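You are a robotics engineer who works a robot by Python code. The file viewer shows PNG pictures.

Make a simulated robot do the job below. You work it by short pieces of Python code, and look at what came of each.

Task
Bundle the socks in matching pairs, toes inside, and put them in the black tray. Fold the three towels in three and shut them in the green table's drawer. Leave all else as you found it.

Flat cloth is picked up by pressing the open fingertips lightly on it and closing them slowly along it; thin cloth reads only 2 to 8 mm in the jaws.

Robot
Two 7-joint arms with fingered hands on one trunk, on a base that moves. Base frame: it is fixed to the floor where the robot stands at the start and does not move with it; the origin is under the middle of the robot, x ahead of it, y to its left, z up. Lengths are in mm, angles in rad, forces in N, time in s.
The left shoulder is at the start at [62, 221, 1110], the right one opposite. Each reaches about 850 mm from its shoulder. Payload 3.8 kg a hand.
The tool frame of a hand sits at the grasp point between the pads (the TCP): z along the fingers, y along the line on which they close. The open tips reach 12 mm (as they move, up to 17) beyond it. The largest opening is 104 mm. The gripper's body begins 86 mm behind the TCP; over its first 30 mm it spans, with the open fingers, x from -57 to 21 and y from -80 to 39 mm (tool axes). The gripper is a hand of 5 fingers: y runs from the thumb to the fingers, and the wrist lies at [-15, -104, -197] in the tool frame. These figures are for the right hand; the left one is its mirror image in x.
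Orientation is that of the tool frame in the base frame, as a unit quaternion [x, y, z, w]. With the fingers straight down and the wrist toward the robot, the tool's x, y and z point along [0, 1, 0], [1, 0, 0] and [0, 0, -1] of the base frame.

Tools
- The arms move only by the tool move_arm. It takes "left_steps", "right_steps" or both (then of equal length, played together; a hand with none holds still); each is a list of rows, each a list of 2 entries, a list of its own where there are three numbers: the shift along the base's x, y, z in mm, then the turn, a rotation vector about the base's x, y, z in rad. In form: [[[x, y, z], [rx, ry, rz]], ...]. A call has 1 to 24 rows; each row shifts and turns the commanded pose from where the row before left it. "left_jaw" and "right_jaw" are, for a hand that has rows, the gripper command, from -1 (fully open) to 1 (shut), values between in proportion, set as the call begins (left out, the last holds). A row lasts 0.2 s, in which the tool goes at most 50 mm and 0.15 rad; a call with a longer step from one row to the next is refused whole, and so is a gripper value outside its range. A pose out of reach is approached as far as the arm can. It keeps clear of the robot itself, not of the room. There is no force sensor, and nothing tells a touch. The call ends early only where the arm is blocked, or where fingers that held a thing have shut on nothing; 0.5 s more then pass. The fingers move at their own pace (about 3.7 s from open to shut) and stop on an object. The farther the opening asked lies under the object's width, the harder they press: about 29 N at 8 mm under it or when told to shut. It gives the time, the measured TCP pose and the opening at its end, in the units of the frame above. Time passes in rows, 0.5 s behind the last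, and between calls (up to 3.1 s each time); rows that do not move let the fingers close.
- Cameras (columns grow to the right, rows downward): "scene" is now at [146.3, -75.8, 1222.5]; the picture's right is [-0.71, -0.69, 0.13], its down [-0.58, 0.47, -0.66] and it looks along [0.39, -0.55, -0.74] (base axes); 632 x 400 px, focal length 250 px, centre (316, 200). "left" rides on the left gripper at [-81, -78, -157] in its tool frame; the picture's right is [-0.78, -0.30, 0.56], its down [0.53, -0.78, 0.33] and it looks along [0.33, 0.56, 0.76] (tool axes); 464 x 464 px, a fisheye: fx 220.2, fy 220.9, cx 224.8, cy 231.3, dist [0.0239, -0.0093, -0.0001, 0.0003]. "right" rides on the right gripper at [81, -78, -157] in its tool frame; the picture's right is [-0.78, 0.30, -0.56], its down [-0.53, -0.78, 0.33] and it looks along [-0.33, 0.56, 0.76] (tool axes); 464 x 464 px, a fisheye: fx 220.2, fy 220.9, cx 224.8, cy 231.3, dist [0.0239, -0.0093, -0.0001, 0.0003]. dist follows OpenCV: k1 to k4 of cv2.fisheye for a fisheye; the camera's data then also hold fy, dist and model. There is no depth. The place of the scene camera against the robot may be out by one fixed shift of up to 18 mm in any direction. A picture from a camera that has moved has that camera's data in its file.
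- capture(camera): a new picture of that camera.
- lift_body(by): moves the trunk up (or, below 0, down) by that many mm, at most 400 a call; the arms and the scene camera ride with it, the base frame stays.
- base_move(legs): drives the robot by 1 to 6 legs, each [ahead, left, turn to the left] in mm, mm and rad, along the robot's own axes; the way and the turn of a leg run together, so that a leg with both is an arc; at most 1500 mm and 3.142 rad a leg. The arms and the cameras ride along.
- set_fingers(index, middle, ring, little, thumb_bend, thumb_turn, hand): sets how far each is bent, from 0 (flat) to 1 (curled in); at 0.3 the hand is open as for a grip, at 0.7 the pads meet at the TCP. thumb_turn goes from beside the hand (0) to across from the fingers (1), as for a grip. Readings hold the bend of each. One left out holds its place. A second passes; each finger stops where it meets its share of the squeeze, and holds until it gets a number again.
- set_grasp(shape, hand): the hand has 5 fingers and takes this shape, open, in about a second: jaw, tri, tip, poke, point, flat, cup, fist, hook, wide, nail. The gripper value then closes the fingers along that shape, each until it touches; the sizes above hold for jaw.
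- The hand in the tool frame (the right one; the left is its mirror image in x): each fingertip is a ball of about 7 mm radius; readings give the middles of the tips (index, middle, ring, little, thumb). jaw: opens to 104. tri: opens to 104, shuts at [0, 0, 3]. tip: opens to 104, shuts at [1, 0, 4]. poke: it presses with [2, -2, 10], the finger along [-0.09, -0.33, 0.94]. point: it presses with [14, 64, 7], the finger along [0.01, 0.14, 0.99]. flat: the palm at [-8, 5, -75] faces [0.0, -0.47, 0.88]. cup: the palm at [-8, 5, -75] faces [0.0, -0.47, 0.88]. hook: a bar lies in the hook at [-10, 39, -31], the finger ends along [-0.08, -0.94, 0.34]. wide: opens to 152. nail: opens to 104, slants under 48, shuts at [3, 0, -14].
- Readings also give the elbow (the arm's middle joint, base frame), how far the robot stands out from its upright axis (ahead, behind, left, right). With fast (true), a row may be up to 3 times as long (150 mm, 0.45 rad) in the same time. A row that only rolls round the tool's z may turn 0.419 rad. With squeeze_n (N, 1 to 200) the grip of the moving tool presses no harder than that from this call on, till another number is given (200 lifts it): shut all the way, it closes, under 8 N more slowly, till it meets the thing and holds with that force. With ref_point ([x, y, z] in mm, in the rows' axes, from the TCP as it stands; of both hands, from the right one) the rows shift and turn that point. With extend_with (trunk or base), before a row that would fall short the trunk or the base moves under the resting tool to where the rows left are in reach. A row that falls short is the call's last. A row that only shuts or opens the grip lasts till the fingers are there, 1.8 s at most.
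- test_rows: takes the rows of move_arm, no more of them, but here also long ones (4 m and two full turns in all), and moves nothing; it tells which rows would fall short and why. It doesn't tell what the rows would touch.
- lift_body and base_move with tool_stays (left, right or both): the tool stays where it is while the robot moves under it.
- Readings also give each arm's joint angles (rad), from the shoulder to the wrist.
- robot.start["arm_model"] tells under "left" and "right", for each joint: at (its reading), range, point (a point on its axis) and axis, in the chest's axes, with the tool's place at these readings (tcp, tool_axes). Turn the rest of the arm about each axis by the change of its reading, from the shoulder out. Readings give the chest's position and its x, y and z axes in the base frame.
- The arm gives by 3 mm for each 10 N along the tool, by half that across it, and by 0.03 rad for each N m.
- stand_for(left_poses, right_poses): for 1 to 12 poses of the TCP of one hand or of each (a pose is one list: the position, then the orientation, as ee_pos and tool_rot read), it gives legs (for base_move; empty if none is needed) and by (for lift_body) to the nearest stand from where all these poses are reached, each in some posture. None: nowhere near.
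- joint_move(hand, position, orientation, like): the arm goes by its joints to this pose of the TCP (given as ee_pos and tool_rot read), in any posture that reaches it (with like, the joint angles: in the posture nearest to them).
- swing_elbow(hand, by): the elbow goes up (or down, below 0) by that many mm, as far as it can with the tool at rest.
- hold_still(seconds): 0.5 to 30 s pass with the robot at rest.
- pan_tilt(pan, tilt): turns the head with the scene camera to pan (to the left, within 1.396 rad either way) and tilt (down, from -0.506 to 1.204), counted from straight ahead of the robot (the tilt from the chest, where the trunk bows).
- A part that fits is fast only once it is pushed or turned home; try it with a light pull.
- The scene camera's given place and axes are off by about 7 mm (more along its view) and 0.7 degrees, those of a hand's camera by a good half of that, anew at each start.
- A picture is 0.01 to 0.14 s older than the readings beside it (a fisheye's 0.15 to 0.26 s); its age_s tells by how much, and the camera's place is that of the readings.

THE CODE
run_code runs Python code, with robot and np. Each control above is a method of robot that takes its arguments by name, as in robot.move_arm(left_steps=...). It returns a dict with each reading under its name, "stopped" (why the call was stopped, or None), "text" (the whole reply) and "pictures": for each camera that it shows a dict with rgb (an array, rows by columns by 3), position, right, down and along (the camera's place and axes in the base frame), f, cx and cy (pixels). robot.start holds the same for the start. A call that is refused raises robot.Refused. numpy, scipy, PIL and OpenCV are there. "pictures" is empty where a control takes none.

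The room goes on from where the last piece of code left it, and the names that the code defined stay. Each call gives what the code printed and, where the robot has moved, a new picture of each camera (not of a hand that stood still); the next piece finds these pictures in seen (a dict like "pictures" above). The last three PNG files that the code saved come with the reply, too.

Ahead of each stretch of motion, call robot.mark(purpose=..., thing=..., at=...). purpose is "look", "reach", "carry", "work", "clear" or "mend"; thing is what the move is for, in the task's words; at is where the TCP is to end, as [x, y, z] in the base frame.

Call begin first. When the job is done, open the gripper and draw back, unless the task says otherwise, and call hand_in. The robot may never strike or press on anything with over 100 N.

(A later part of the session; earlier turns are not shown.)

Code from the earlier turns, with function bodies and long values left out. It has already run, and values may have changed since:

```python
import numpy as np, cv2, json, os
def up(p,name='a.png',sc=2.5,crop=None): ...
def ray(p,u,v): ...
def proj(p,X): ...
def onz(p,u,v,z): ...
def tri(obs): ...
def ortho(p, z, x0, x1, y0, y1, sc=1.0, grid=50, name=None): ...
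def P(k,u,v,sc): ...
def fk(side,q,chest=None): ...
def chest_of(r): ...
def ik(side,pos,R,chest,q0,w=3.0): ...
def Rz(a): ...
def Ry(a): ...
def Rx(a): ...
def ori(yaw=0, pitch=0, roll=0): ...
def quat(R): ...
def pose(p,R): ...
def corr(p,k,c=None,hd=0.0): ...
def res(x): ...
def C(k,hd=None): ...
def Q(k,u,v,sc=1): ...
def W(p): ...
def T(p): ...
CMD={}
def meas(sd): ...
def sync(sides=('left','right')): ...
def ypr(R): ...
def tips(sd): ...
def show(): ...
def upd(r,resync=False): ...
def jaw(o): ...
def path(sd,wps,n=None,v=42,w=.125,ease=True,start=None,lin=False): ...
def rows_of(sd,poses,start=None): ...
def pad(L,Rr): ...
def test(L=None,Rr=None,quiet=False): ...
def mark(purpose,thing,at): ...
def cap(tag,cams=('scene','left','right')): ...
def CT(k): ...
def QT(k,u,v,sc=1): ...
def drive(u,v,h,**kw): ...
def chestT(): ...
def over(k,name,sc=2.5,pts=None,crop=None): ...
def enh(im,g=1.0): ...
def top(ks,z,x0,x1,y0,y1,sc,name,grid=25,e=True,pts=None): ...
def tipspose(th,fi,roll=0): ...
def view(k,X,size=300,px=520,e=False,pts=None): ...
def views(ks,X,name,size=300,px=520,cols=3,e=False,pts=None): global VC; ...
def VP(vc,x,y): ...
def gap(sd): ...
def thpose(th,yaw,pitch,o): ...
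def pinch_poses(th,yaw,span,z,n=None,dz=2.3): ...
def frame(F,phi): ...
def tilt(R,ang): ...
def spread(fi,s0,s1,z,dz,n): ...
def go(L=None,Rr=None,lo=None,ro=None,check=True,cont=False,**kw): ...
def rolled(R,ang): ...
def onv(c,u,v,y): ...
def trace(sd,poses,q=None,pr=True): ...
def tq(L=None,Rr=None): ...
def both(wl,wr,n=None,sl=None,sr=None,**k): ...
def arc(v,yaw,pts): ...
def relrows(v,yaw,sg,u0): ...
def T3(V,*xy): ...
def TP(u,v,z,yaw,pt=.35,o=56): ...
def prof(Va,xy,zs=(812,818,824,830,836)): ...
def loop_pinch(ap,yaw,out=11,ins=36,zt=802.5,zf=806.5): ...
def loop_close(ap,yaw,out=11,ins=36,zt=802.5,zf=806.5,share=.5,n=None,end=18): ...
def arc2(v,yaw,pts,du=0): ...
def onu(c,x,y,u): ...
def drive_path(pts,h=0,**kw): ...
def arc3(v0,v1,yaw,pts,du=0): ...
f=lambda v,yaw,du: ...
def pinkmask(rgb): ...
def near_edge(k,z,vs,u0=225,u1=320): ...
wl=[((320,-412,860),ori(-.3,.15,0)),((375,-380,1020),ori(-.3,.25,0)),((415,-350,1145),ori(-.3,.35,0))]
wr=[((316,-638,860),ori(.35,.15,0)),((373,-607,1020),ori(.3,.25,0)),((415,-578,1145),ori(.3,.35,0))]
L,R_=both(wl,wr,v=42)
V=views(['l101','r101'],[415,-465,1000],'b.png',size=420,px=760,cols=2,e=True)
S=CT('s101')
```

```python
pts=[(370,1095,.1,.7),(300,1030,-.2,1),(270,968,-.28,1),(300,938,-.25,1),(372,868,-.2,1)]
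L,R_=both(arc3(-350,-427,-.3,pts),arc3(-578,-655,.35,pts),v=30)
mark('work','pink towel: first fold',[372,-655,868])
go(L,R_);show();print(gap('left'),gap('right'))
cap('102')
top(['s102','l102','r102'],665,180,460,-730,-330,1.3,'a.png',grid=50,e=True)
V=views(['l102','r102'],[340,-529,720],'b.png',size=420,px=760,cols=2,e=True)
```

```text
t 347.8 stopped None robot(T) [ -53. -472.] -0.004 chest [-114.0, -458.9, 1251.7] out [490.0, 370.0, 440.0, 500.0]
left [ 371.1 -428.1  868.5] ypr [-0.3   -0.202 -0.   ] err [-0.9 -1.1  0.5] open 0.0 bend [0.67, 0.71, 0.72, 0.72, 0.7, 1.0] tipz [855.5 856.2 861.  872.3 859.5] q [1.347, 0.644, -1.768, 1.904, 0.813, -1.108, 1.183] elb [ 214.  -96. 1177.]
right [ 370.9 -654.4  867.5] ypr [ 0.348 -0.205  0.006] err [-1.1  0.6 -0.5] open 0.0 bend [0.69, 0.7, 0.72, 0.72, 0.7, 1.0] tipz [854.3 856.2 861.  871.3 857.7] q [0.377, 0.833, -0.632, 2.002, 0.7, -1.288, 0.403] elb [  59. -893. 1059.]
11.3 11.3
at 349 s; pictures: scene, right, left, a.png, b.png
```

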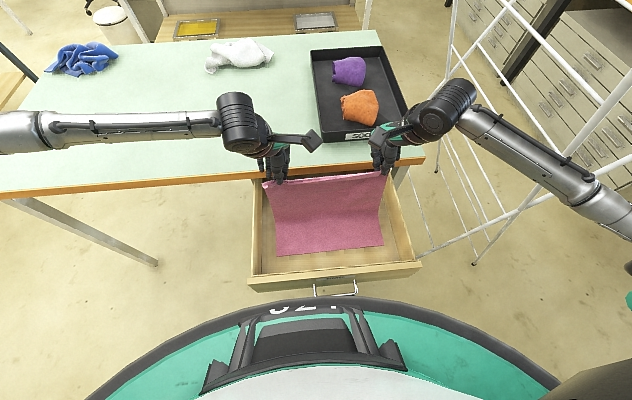

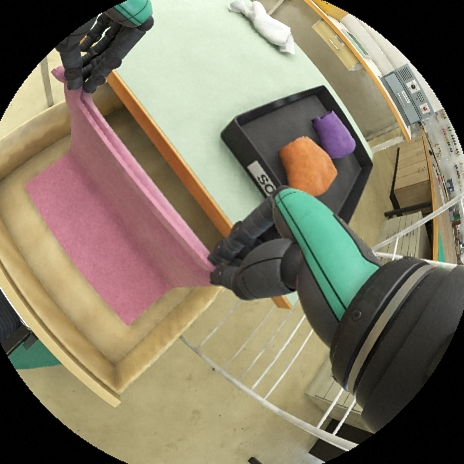

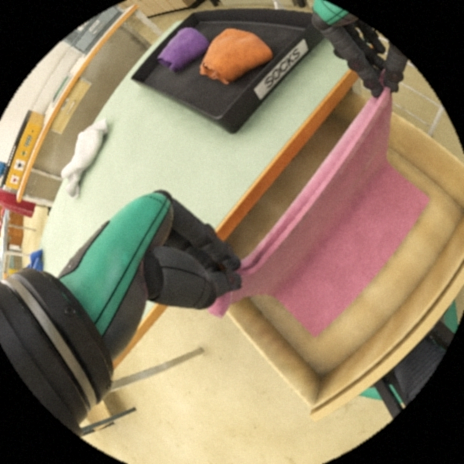

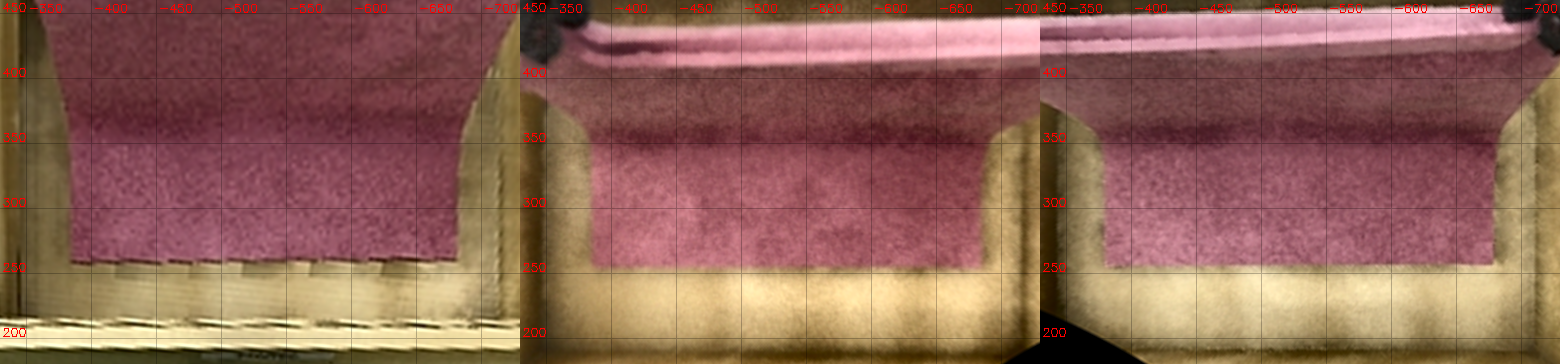

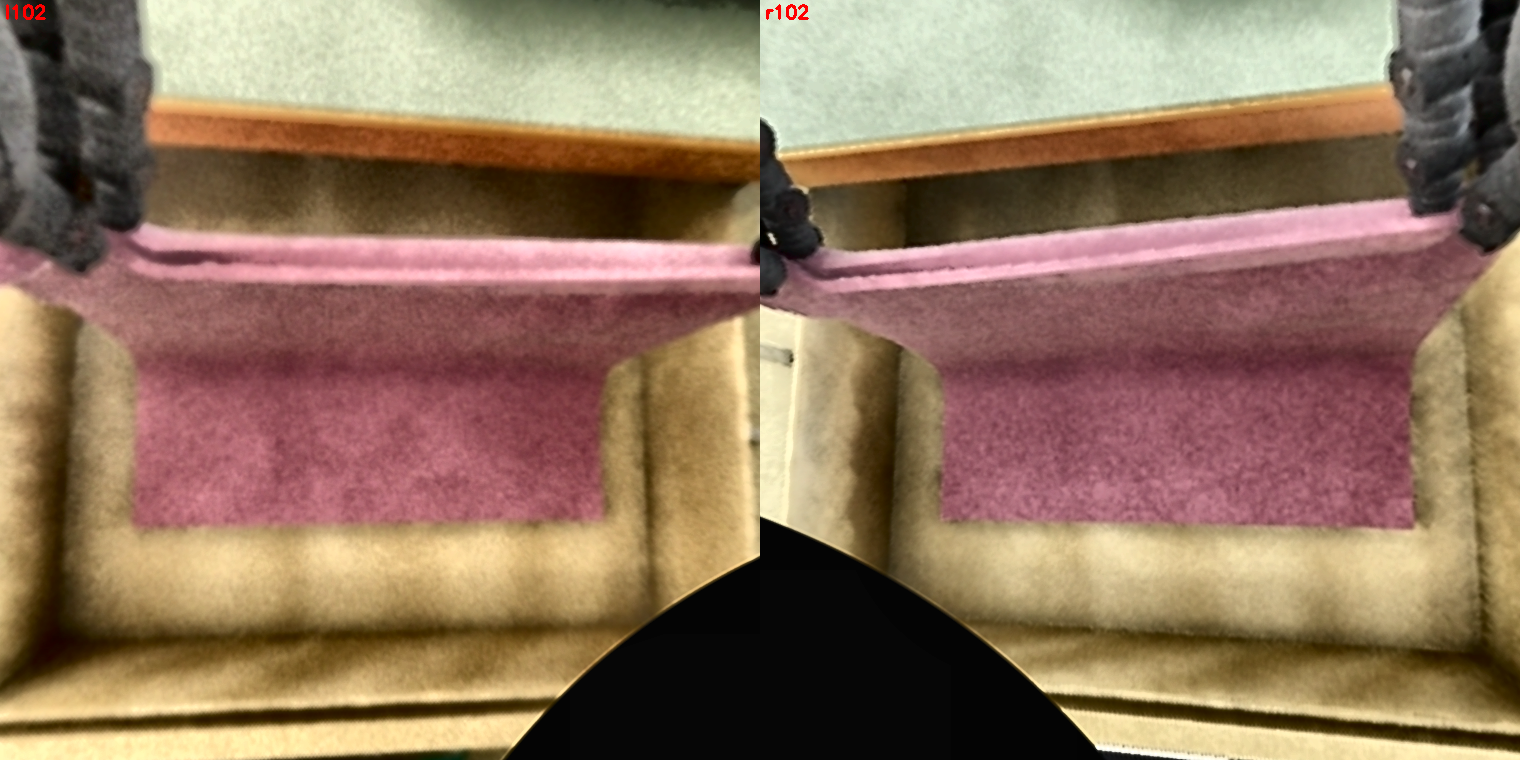

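```python
pts=[(347,868,-.2),(310,833,-.17),(262,785,-.12)]
L,R_=both(arc2(-427,-.3,pts),arc2(-655,.35,pts),v=24)
mark('work','pink towel: first fold',[262,-655,785])
go(L,R_);show();print(gap('left'),gap('right'))
cap('103')
top(['s103','l103','r103'],672,180,460,-730,-330,1.3,'a.png',grid=50,e=True)
V=views(['l103','r103'],[310,-529,700],'b.png',size=420,px=760,cols=2,e=True)
```

```text
t 350.8 stopped None robot(T) [ -53. -472.] -0.004 chest [-114.5, -459.0, 1252.0] out [370.0, 370.0, 450.0, 540.0]
left [ 261.8 -428.1  785.9] ypr [-0.3   -0.12  -0.004] err [-0.2 -1.1  0.9] open 0.0 bend [0.67, 0.71, 0.72, 0.72, 0.7, 1.0] tipz [773.4 773.5 778.3 789.7 775.8] q [1.105, 0.682, -1.929, 2.086, 0.286, -1.15, 1.527] elb [ 181.  -85. 1121.]
right [ 260.4 -654.3  784.8] ypr [ 0.35  -0.123  0.006] err [-1.6  0.7 -0.2] open 0.0 bend [0.69, 0.7, 0.72, 0.72, 0.7, 1.0] tipz [771.8 773.8 778.3 788.9 774.3] q [-0.075, 1.007, -0.644, 2.187, 0.349, -0.942, 0.639] elb [ -29. -926. 1077.]
13.1 11.3
at 351 s; pictures: scene, right, left, a.png, b.png
```

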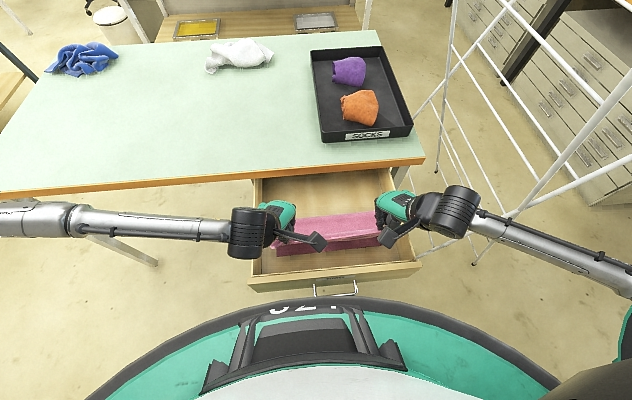

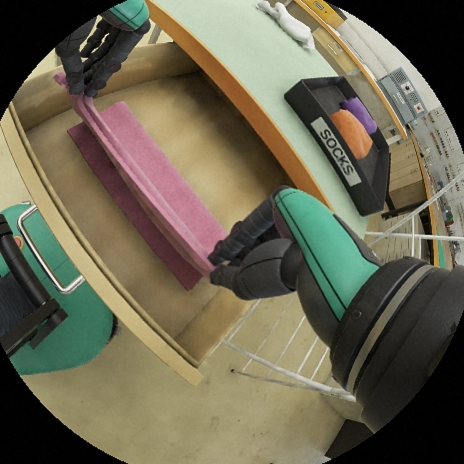

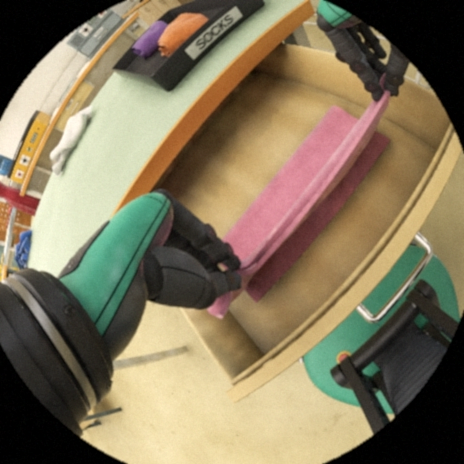

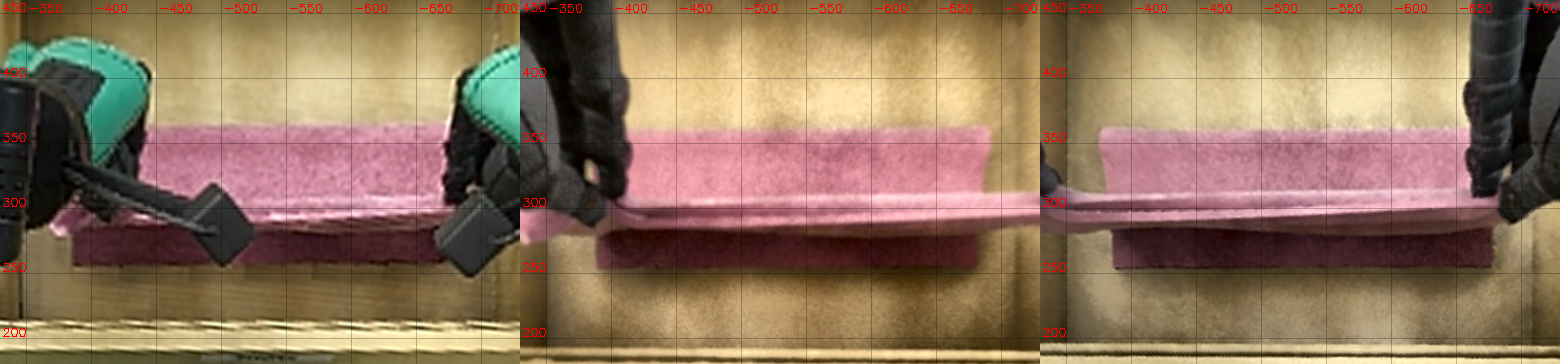

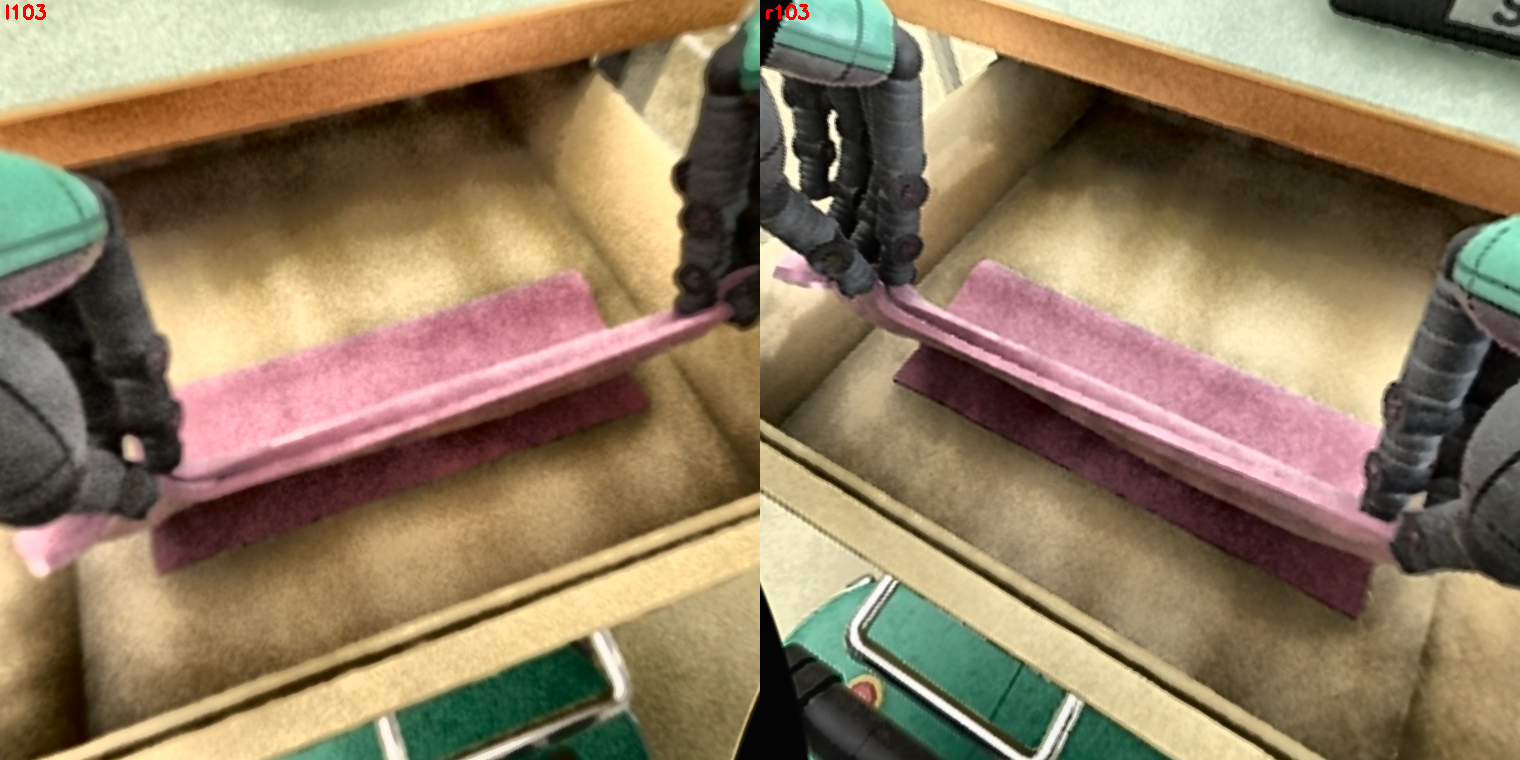

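```python
pts=[(250,779,-.13),(220,747,-.16)]
L,R_=both(arc2(-427,-.3,pts),arc2(-655,.35,pts),v=20)
mark('work','pink towel: first fold',[220,-655,747])
go(L,R_)
def far_pinch(ap,yaw,out=11,ins=36,zf=663,zt=667.5):
    d=np.array([np.cos(yaw),np.sin(yaw),0]);a=np.array([ap[0],ap[1],0.])
    return tipspose(a-ins*d+[0,0,zt],a+out*d+[0,0,zf])
pl,Rl,o=far_pinch((356,-424),-.12);pr,Rr_,o=far_pinch((356,-641),.12)
mark('reach','pink towel: first crease',pr+[0,0,28])
L0=[(CMD['left'][0]+[1.5*i,0,i],CMD['left'][1]) for i in(0,1,2)];R0s=[(CMD['right'][0]+[1.5*i,0,i],CMD['right'][1]) for i in(0,1,2)]
L1,R1=both([((232,-427,768),None),((290,-425,762),ori(-.2,-.12,0)),(pl+[-4,0,45],Rl),(pl+[0,0,28],Rl)],[((232,-654,768),None),((290,-646,762),ori(.22,-.12,0)),(pr+[-4,0,45],Rr_),(pr+[0,0,28],Rr_)],sl=L0[-1],sr=R0s[-1],v=32)
go(L0+L1[:2],R0s+R1[:2],lo=16,ro=16,cont=True)
go(L1[2:],R1[2:],lo=o,ro=o);show()
cap('104')
top(['s104','l104','r104'],672,180,460,-730,-330,1.3,'a.png',grid=50,e=True,pts=list(tips('left'))+list(tips('right')))
V=views(['l104','r104'],[310,-529,680],'b.png',size=420,px=760,cols=2,e=True)
```

```text
t 356.0 stopped None robot(T) [ -53. -472.] -0.004 chest [-114.5, -458.8, 1252.2] out [460.0, 370.0, 420.0, 460.0]
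left [ 344.4 -422.5  704.1] ypr [-0.122 -0.099 -0.005] err [0.4 0.1 0.4] open 29.8 bend [0.57, 0.57, 0.57, 0.57, 0.59, 1.0] tipz [690.9 690.8 695.  706.1 697.1] q [1.005, 0.515, -1.885, 1.623, 0.274, -0.972, 1.614] elb [ 188. -129. 1089.]
right [ 343.4 -642.6  703. ] ypr [ 0.121 -0.093 -0.002] err [-0.5 -0.1 -0.7] open 33.4 bend [0.57, 0.57, 0.57, 0.57, 0.57, 1.0] tipz [689.8 690.1 694.4 705.8 694.7] q [0.089, 0.637, -0.691, 1.73, 0.168, -0.899, 0.691] elb [   2. -848. 1006.]
at 356 s; pictures: scene, right, left, a.png, b.png
```

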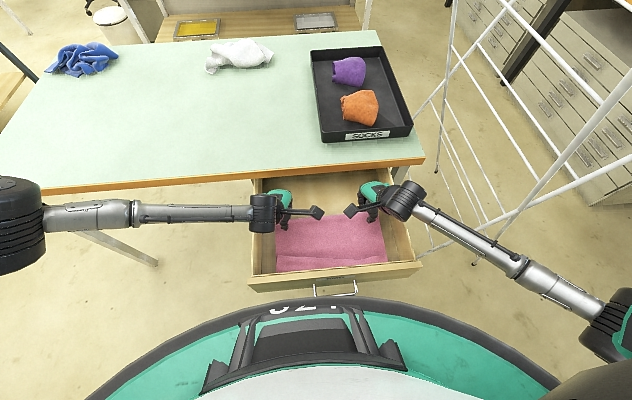

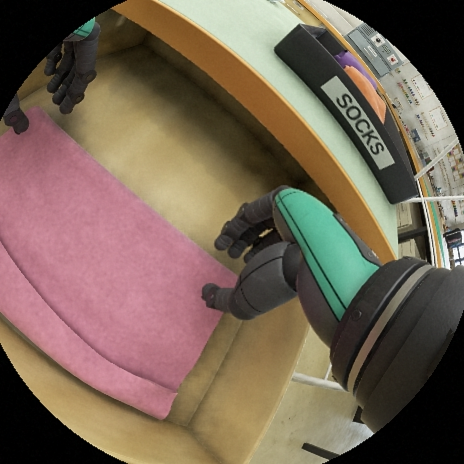

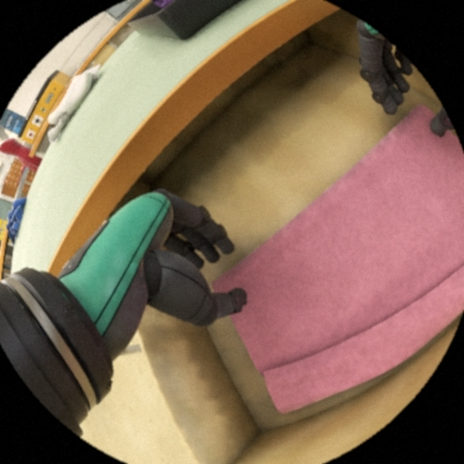

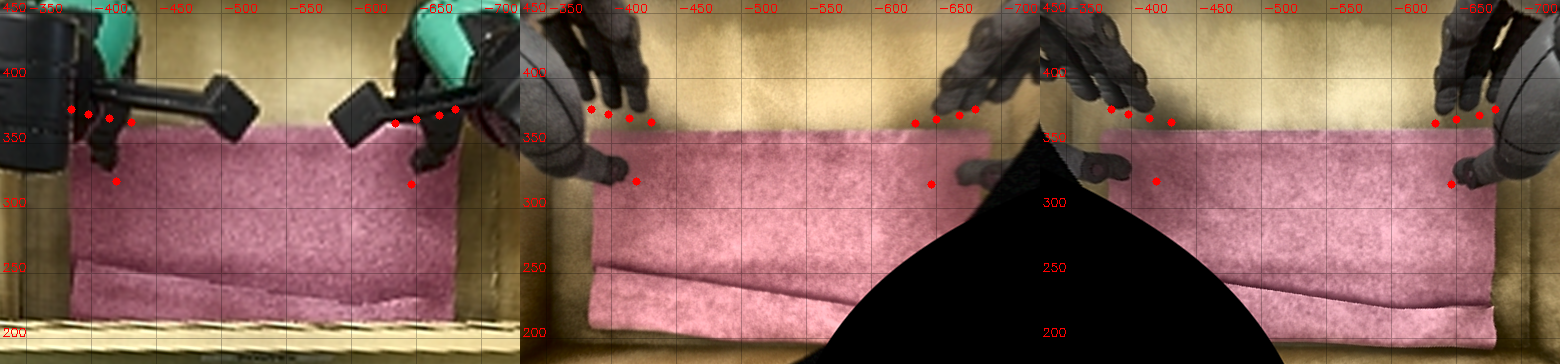

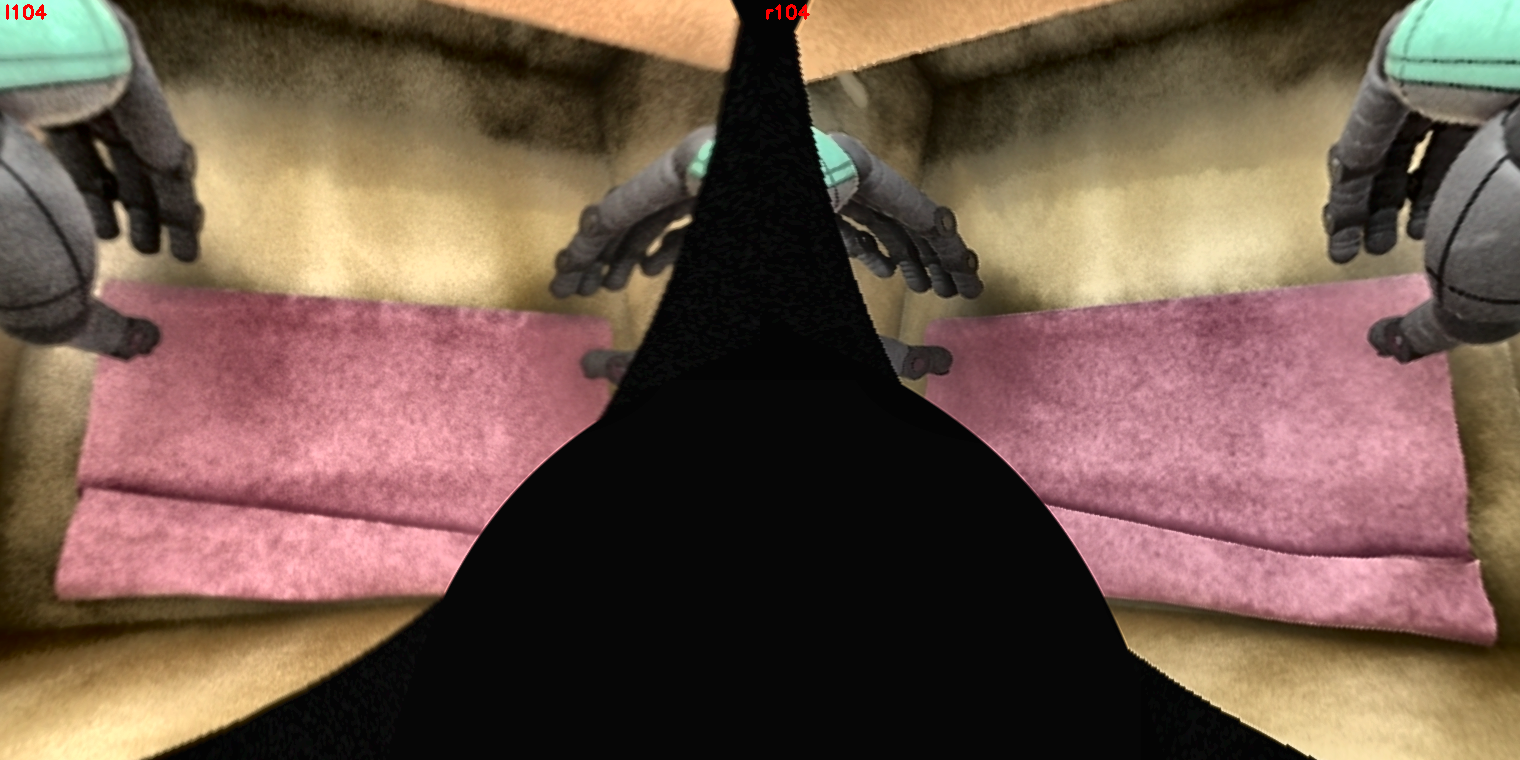

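```python
def far_close(ap,yaw,out=11,ins=36,share=.5,end=18,**k):
    n=int(np.ceil((out+ins-14)/5.6));res=[]
    for i in range(1,n+1):
        c=(out+ins-end)*i/n;p,R,_=far_pinch(ap,yaw,out-c*share,ins-c*(1-share),**k);res.append((p,R))
    return res
apl,apr=(359,-424),(359,-641)
pl,Rl,o=far_pinch(apl,-.12);pr,Rr_,o=far_pinch(apr,.12)
mark('reach','pink towel: first crease',pr)
L,R_=both([(pl+[0,0,12],Rl),(pl,Rl)],[(pr+[0,0,12],Rr_),(pr,Rr_)],n=4,ease=False)
go(L,R_,lo=o+1,ro=o);show()
cl,cr=far_close(apl,-.12),far_close(apr,.12)
go(cl+[cl[-1]]*2,cr+[cr[-1]]*2,lo=0,ro=0);show();print(gap('left'),gap('right'))
cap('105')
views(['l105','r105'],[345,-424,675],'a.png',size=170,px=600,cols=2,e=True)
views(['r105','l105'],[345,-641,675],'b.png',size=170,px=600,cols=2,e=True)
```

```text
t 357.3 stopped None robot(T) [ -53. -472.] -0.004 chest [-115.0, -458.6, 1252.0] out [470.0, 370.0, 400.0, 450.0]
left [ 347.8 -422.3  678. ] ypr [-0.119 -0.096 -0.008] err [0.9 0.2 2.3] open 32.9 bend [0.57, 0.57, 0.57, 0.57, 0.58, 1.0] tipz [664.2 664.7 668.9 679.6 669.9] q [0.958, 0.471, -1.881, 1.515, 0.243, -0.915, 1.621] elb [ 183. -141. 1076.]
right [ 346.5 -642.1  676.6] ypr [ 0.122 -0.093 -0.002] err [-0.4  0.4  0.9] open 33.6 bend [0.58, 0.57, 0.57, 0.57, 0.56, 1.0] tipz [663.4 663.7 668.  679.4 668.3] q [0.113, 0.6, -0.726, 1.621, 0.145, -0.827, 0.7] elb [   8. -838. 1000.]
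t 359.3 stopped None robot(T) [ -53. -472.] -0.004 chest [-114.9, -458.5, 1251.7] out [460.0, 370.0, 390.0, 440.0]
left [ 347.5 -422.8  677.9] ypr [-0.124 -0.248 -0.005] err [ 0.1 -0.2  2.3] open 0.0 bend [0.69, 0.71, 0.72, 0.72, 0.7, 1.0] tipz [666.3 666.  670.7 682.6 668.9] q [1.023, 0.429, -1.894, 1.445, 0.538, -0.883, 1.445] elb [ 197. -152. 1087.]
right [ 347.4 -642.1  676. ] ypr [ 0.119 -0.245 -0.002] err [-0.   0.3  0.4] open 0.0 bend [0.7, 0.71, 0.71, 0.72, 0.66, 1.0] tipz [664.9 664.5 667.9 680.7 669.5] q [0.216, 0.571, -0.75, 1.555, 0.319, -0.97, 0.595] elb [  34. -831. 1001.]
11.7 20.0
at 360 s; pictures: scene, right, left, a.png, b.png
```

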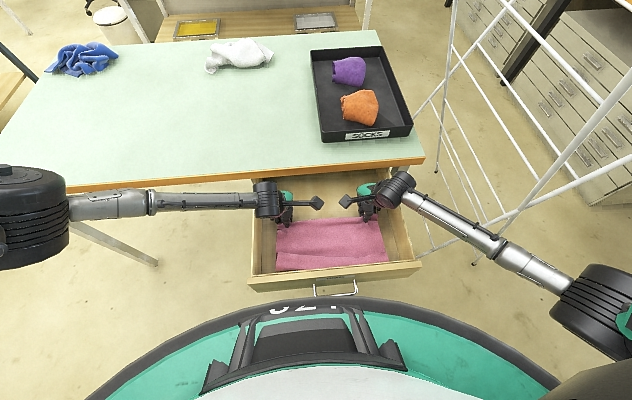

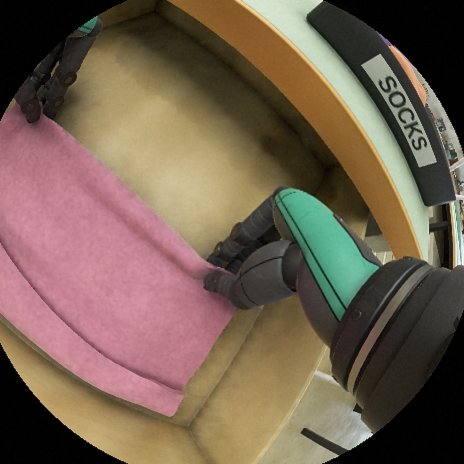

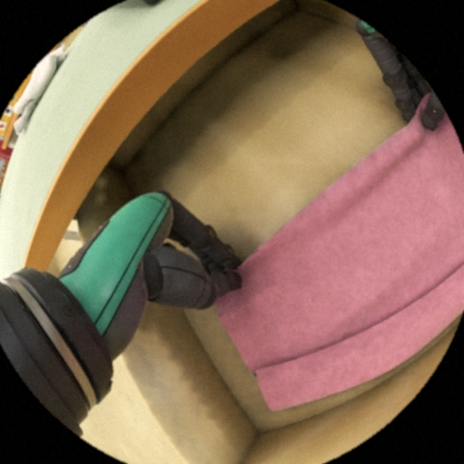

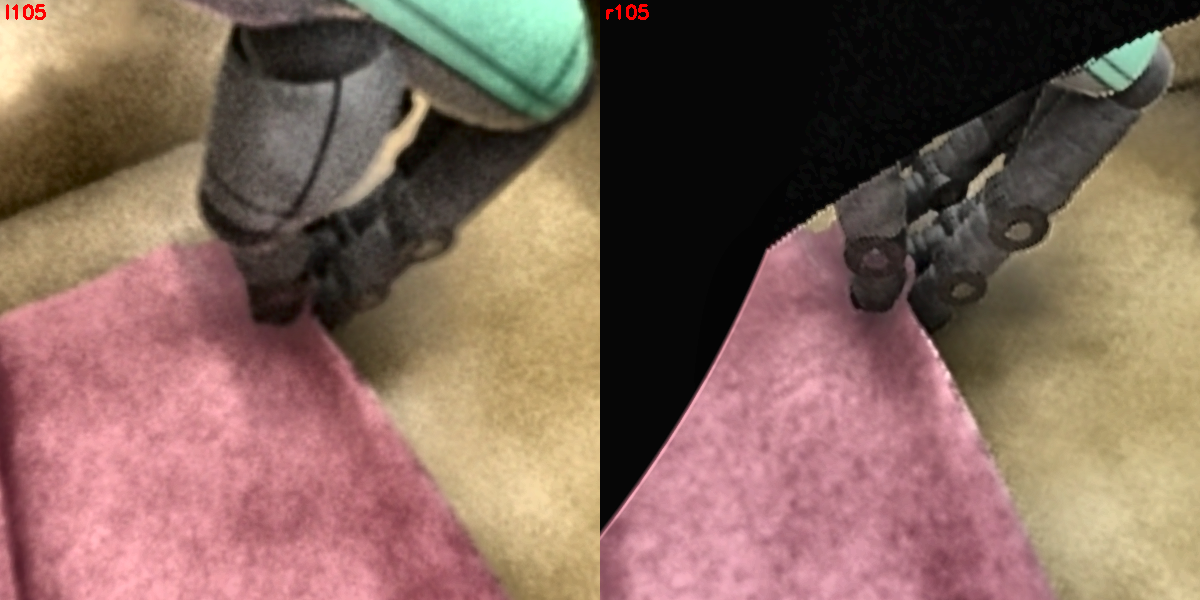

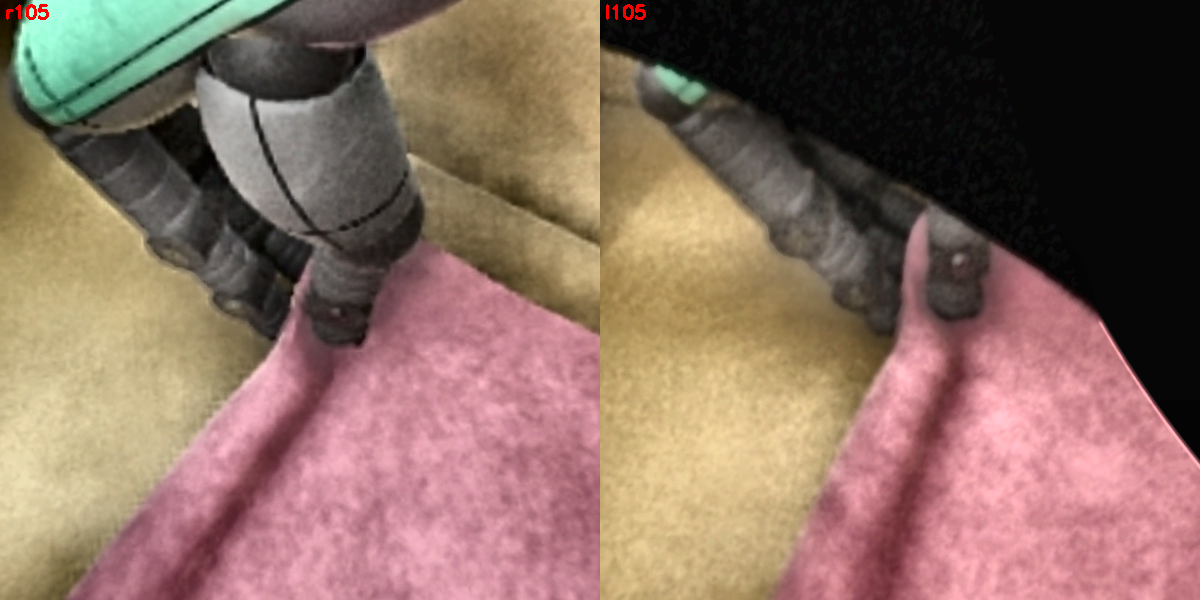

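```python
pts=[(348,705,-.22),(352,785,-.12),(380,860,-.02),(418,905,.05)]
L,R_=both(arc2(-422,-.12,pts),arc2(-643,.12,pts),v=32)
mark('work','pink towel: second fold',[418,-643,905])
go(L,R_);show();print(gap('left'),gap('right'))
cap('106')
V=views(['s106','l106','r106'],[415,-532,790],'b.png',size=420,px=520,cols=3,e=True)
```

```text
t 363.1 stopped None robot(T) [ -53. -472.] -0.004 chest [-114.3, -458.9, 1251.6] out [520.0, 370.0, 450.0, 490.0]
left [ 417.9 -421.6  905.6] ypr [-0.123  0.046 -0.003] err [-0.1  0.4  0.6] open 0.0 bend [0.68, 0.71, 0.72, 0.72, 0.7, 1.0] tipz [893.3 894.8 898.4 911.  894.2] q [1.354, 0.675, -1.744, 1.965, 0.536, -1.176, 1.454] elb [ 210.  -89. 1181.]
right [ 417.9 -642.4  904. ] ypr [0.121 0.05  0.004] err [-0.1  0.6 -1. ] open 0.0 bend [0.68, 0.7, 0.72, 0.72, 0.67, 1.0] tipz [892.2 892.3 896.1 909.6 893.4] q [0.328, 0.75, -0.565, 2.065, 0.396, -1.237, 0.653] elb [  55. -877. 1041.]
10.2 17.4
at 365 s; pictures: scene, right, left, b.png
```

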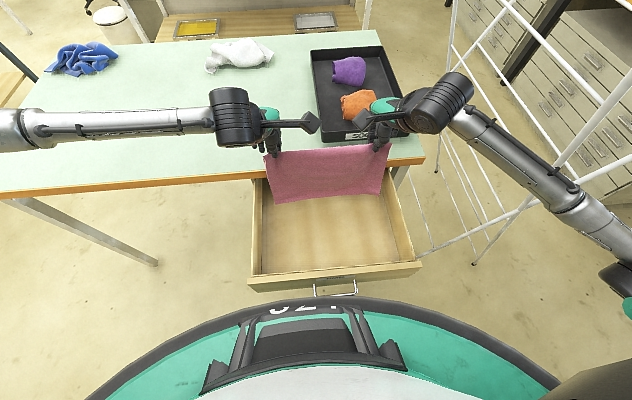

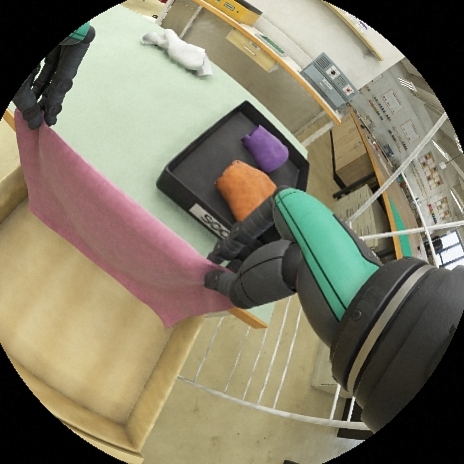

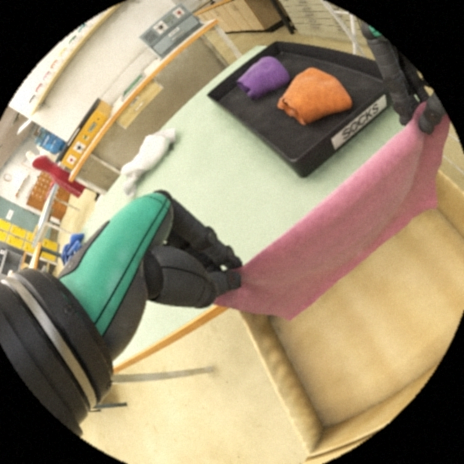

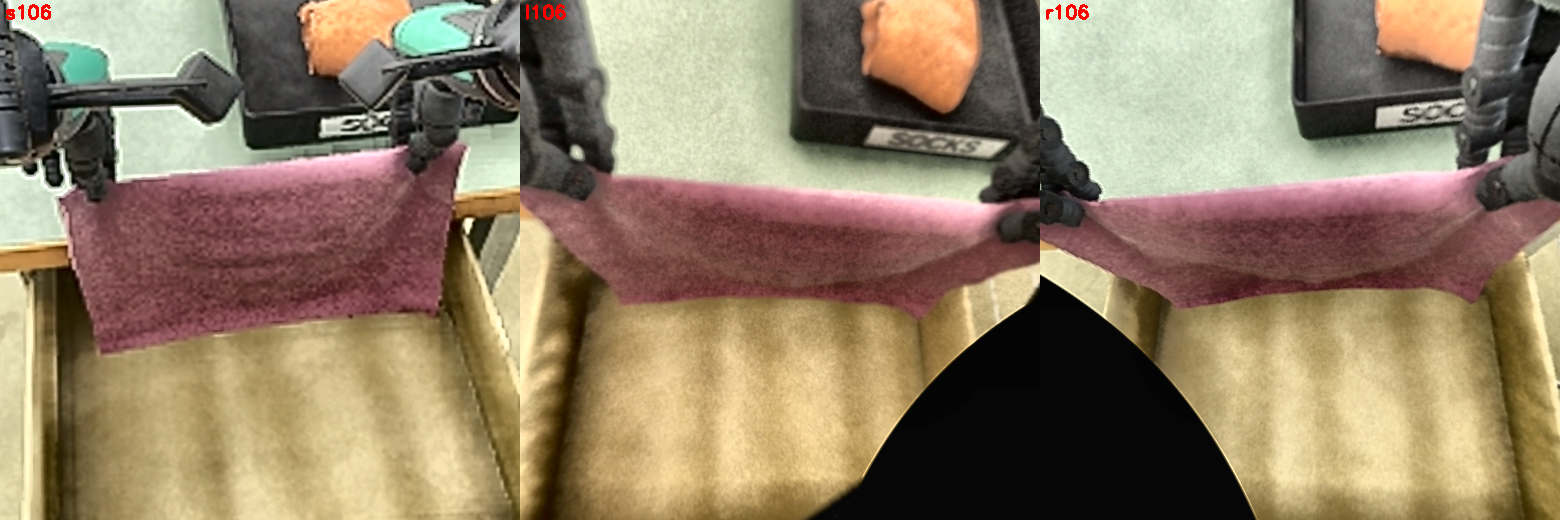

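```python
print('BL',T3(V,(102,353),(622,303),(1183,308)))
print('BR',T3(V,(438,311),(921,319),(1477,303)))
print('TL',T3(V,(62,197),(520,205)), 'TR',T3(V,(464,145),(1555,160)))
for z in(690,700,710,720): print(z,[onz(*VP(V,*xy),z).round(0) for xy in((270,326),(780,297),(1340,289))])
```

```text
BL (array([ 394.1, -392.7,  706.2]), [1.5, 2.9, 2.3])
BR (array([ 381.9, -681.7,  731.9]), [2.1, 3.6, 5.2])
TL (array([ 397.3, -400.5,  909.8]), [4.1, 4.1]) TR (array([ 439.5, -690.7,  870.7]), [2.6, 2.6])
690 [array([ 410., -541.,  690.]), array([ 405., -548.,  690.]), array([ 415., -560.,  690.])]
700 [array([ 404., -540.,  700.]), array([ 403., -547.,  700.]), array([ 412., -560.,  700.])]
710 [array([ 398., -539.,  710.]), array([ 401., -545.,  710.]), array([ 410., -561.,  710.])]
720 [array([ 393., -538.,  720.]), array([ 399., -544.,  720.]), array([ 407., -561.,  720.])]
at 365 s; pictures: none, as the robot has not moved
```

```python
pl_=[(432,880,.08),(425,862,.08),(378,852,.08),(335,822,.06),(287,779,.02)]
pr_=[(u,z-17,t) for u,z,t in pl_]
L,R_=both(arc2(-422,-.12,pl_),arc2(-643,.12,pr_),v=24)
mark('work','pink towel: second fold',[287,-643,762])
go(L,R_);show();print(gap('left'),gap('right'))
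cap('107')
top(['s107','l107','r107'],665,200,480,-730,-330,1.3,'a.png',grid=50,e=True)
V=views(['l107','r107'],[320,-529,700],'b.png',size=420,px=760,cols=2,e=True)
```

```text
t 368.0 stopped None robot(T) [ -53. -472.] -0.004 chest [-114.8, -458.8, 1252.0] out [380.0, 370.0, 440.0, 500.0]
left [ 286.7 -421.5  778.7] ypr [-0.12   0.02  -0.003] err [-0.3  0.5 -0.3] open 0.0 bend [0.68, 0.71, 0.72, 0.72, 0.7, 1.0] tipz [766.3 767.8 771.5 784.1 767.5] q [1.052, 0.654, -1.941, 2.042, 0.089, -1.253, 1.754] elb [ 178.  -92. 1108.]
right [ 286.5 -642.7  762. ] ypr [0.125 0.027 0.001] err [-0.5  0.3  0. ] open 0.0 bend [0.68, 0.7, 0.72, 0.72, 0.67, 1.0] tipz [750.1 750.3 754.1 767.6 751.7] q [-0.161, 0.824, -0.627, 2.1, -0.031, -0.913, 0.902] elb [ -51. -891. 1039.]
10.2 17.4
at 368 s; pictures: scene, right, left, a.png, b.png
```

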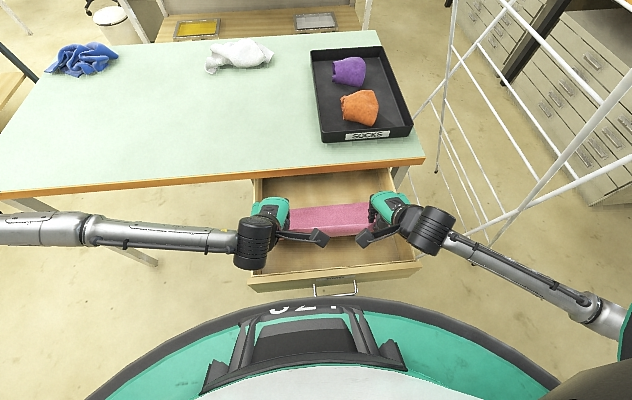

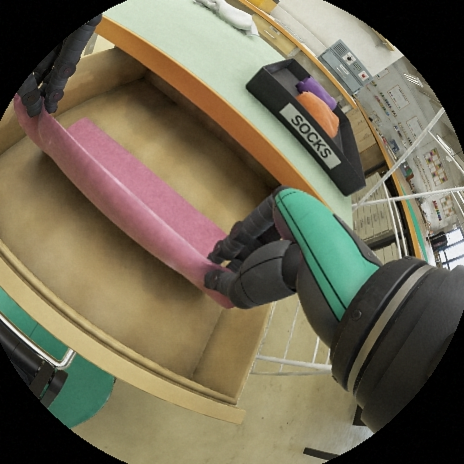

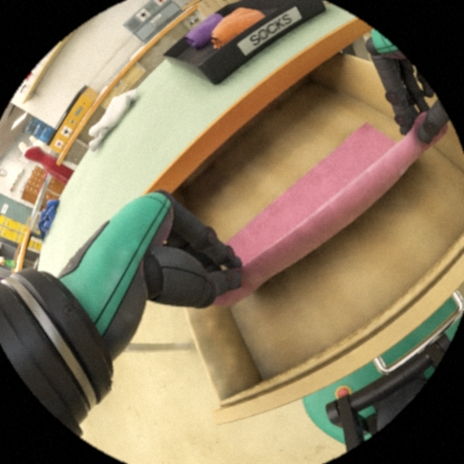

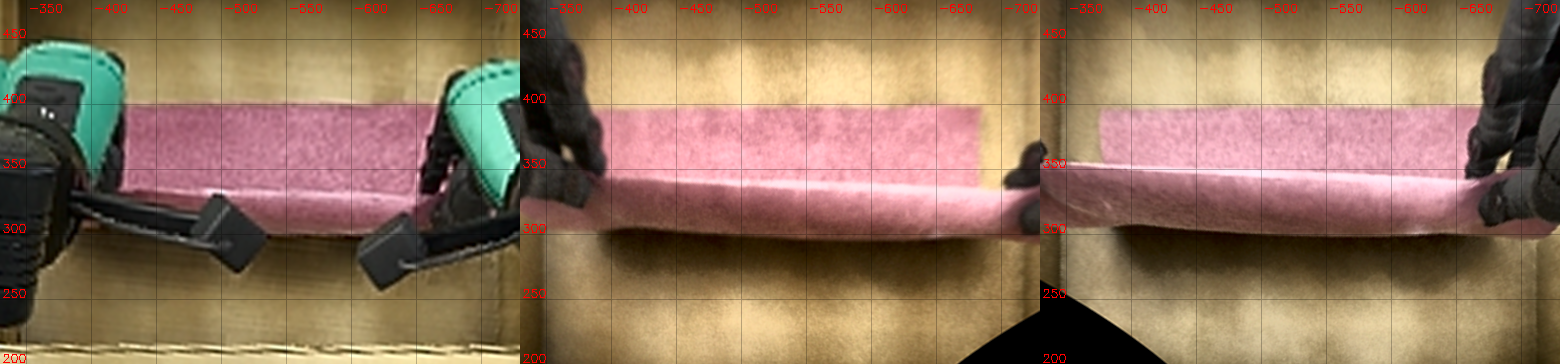

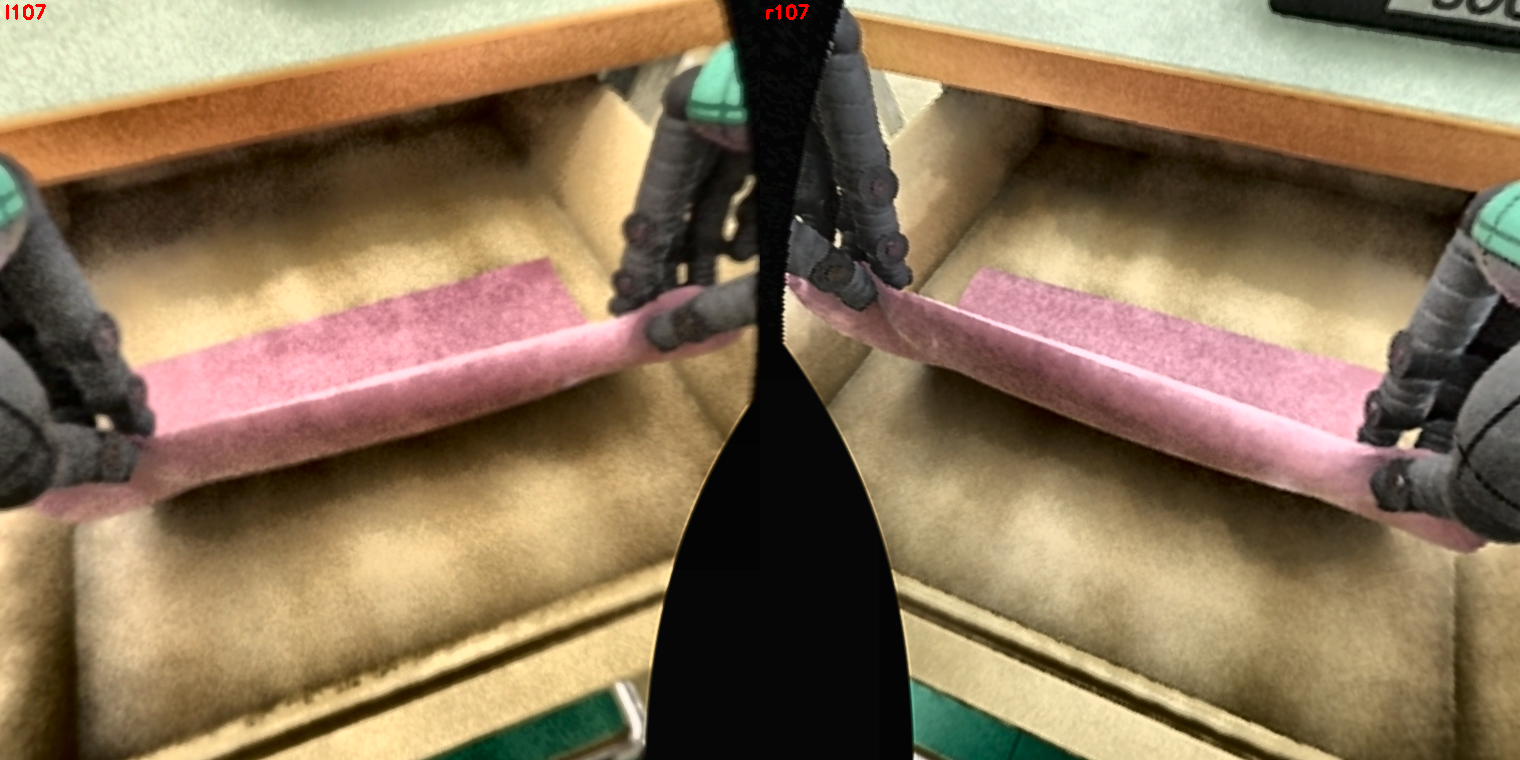

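```python
pl_=[(262,779,.0),(266,769,-.03),(297,766,-.1),(333,750,-.18),(359,722,-.24),(372,692,-.27)]
pr_=[(262,762,.0),(266,752,-.03),(293,749,-.1),(323,736,-.2),(346,714,-.28),(358,691,-.33)]
L,R_=both(arc2(-422,-.12,pl_),arc2(-643,.12,pr_),v=20)
mark('work','pink towel: second fold',[358,-643,691])
go(L,R_);show();print(gap('left'),gap('right'))
cap('108')
top(['s108','l108','r108'],672,200,480,-730,-330,1.3,'a.png',grid=50,e=True)
V=views(['l108','r108'],[330,-529,680],'b.png',size=420,px=760,cols=2,e=True)
```

```text
t 370.8 stopped None robot(T) [ -53. -472.] -0.004 chest [-114.0, -458.9, 1251.4] out [490.0, 370.0, 390.0, 440.0]
left [ 373.  -422.   692.3] ypr [-0.123 -0.265 -0.007] err [ 1.  -0.   0.3] open 0.0 bend [0.68, 0.71, 0.72, 0.72, 0.7, 1.0] tipz [679.2 680.9 685.  696.8 683.3] q [1.07, 0.417, -1.876, 1.4, 0.648, -0.871, 1.353] elb [ 207. -156. 1097.]
right [ 358.4 -642.6  690.7] ypr [ 0.121 -0.33   0.001] err [ 0.4  0.4 -0.3] open 0.0 bend [0.69, 0.71, 0.72, 0.72, 0.67, 1.0] tipz [677.7 678.8 683.2 694.8 684.6] q [0.288, 0.543, -0.735, 1.52, 0.415, -1.089, 0.522] elb [  53. -824. 1002.]
10.2 17.6
at 371 s; pictures: scene, right, left, a.png, b.png
```

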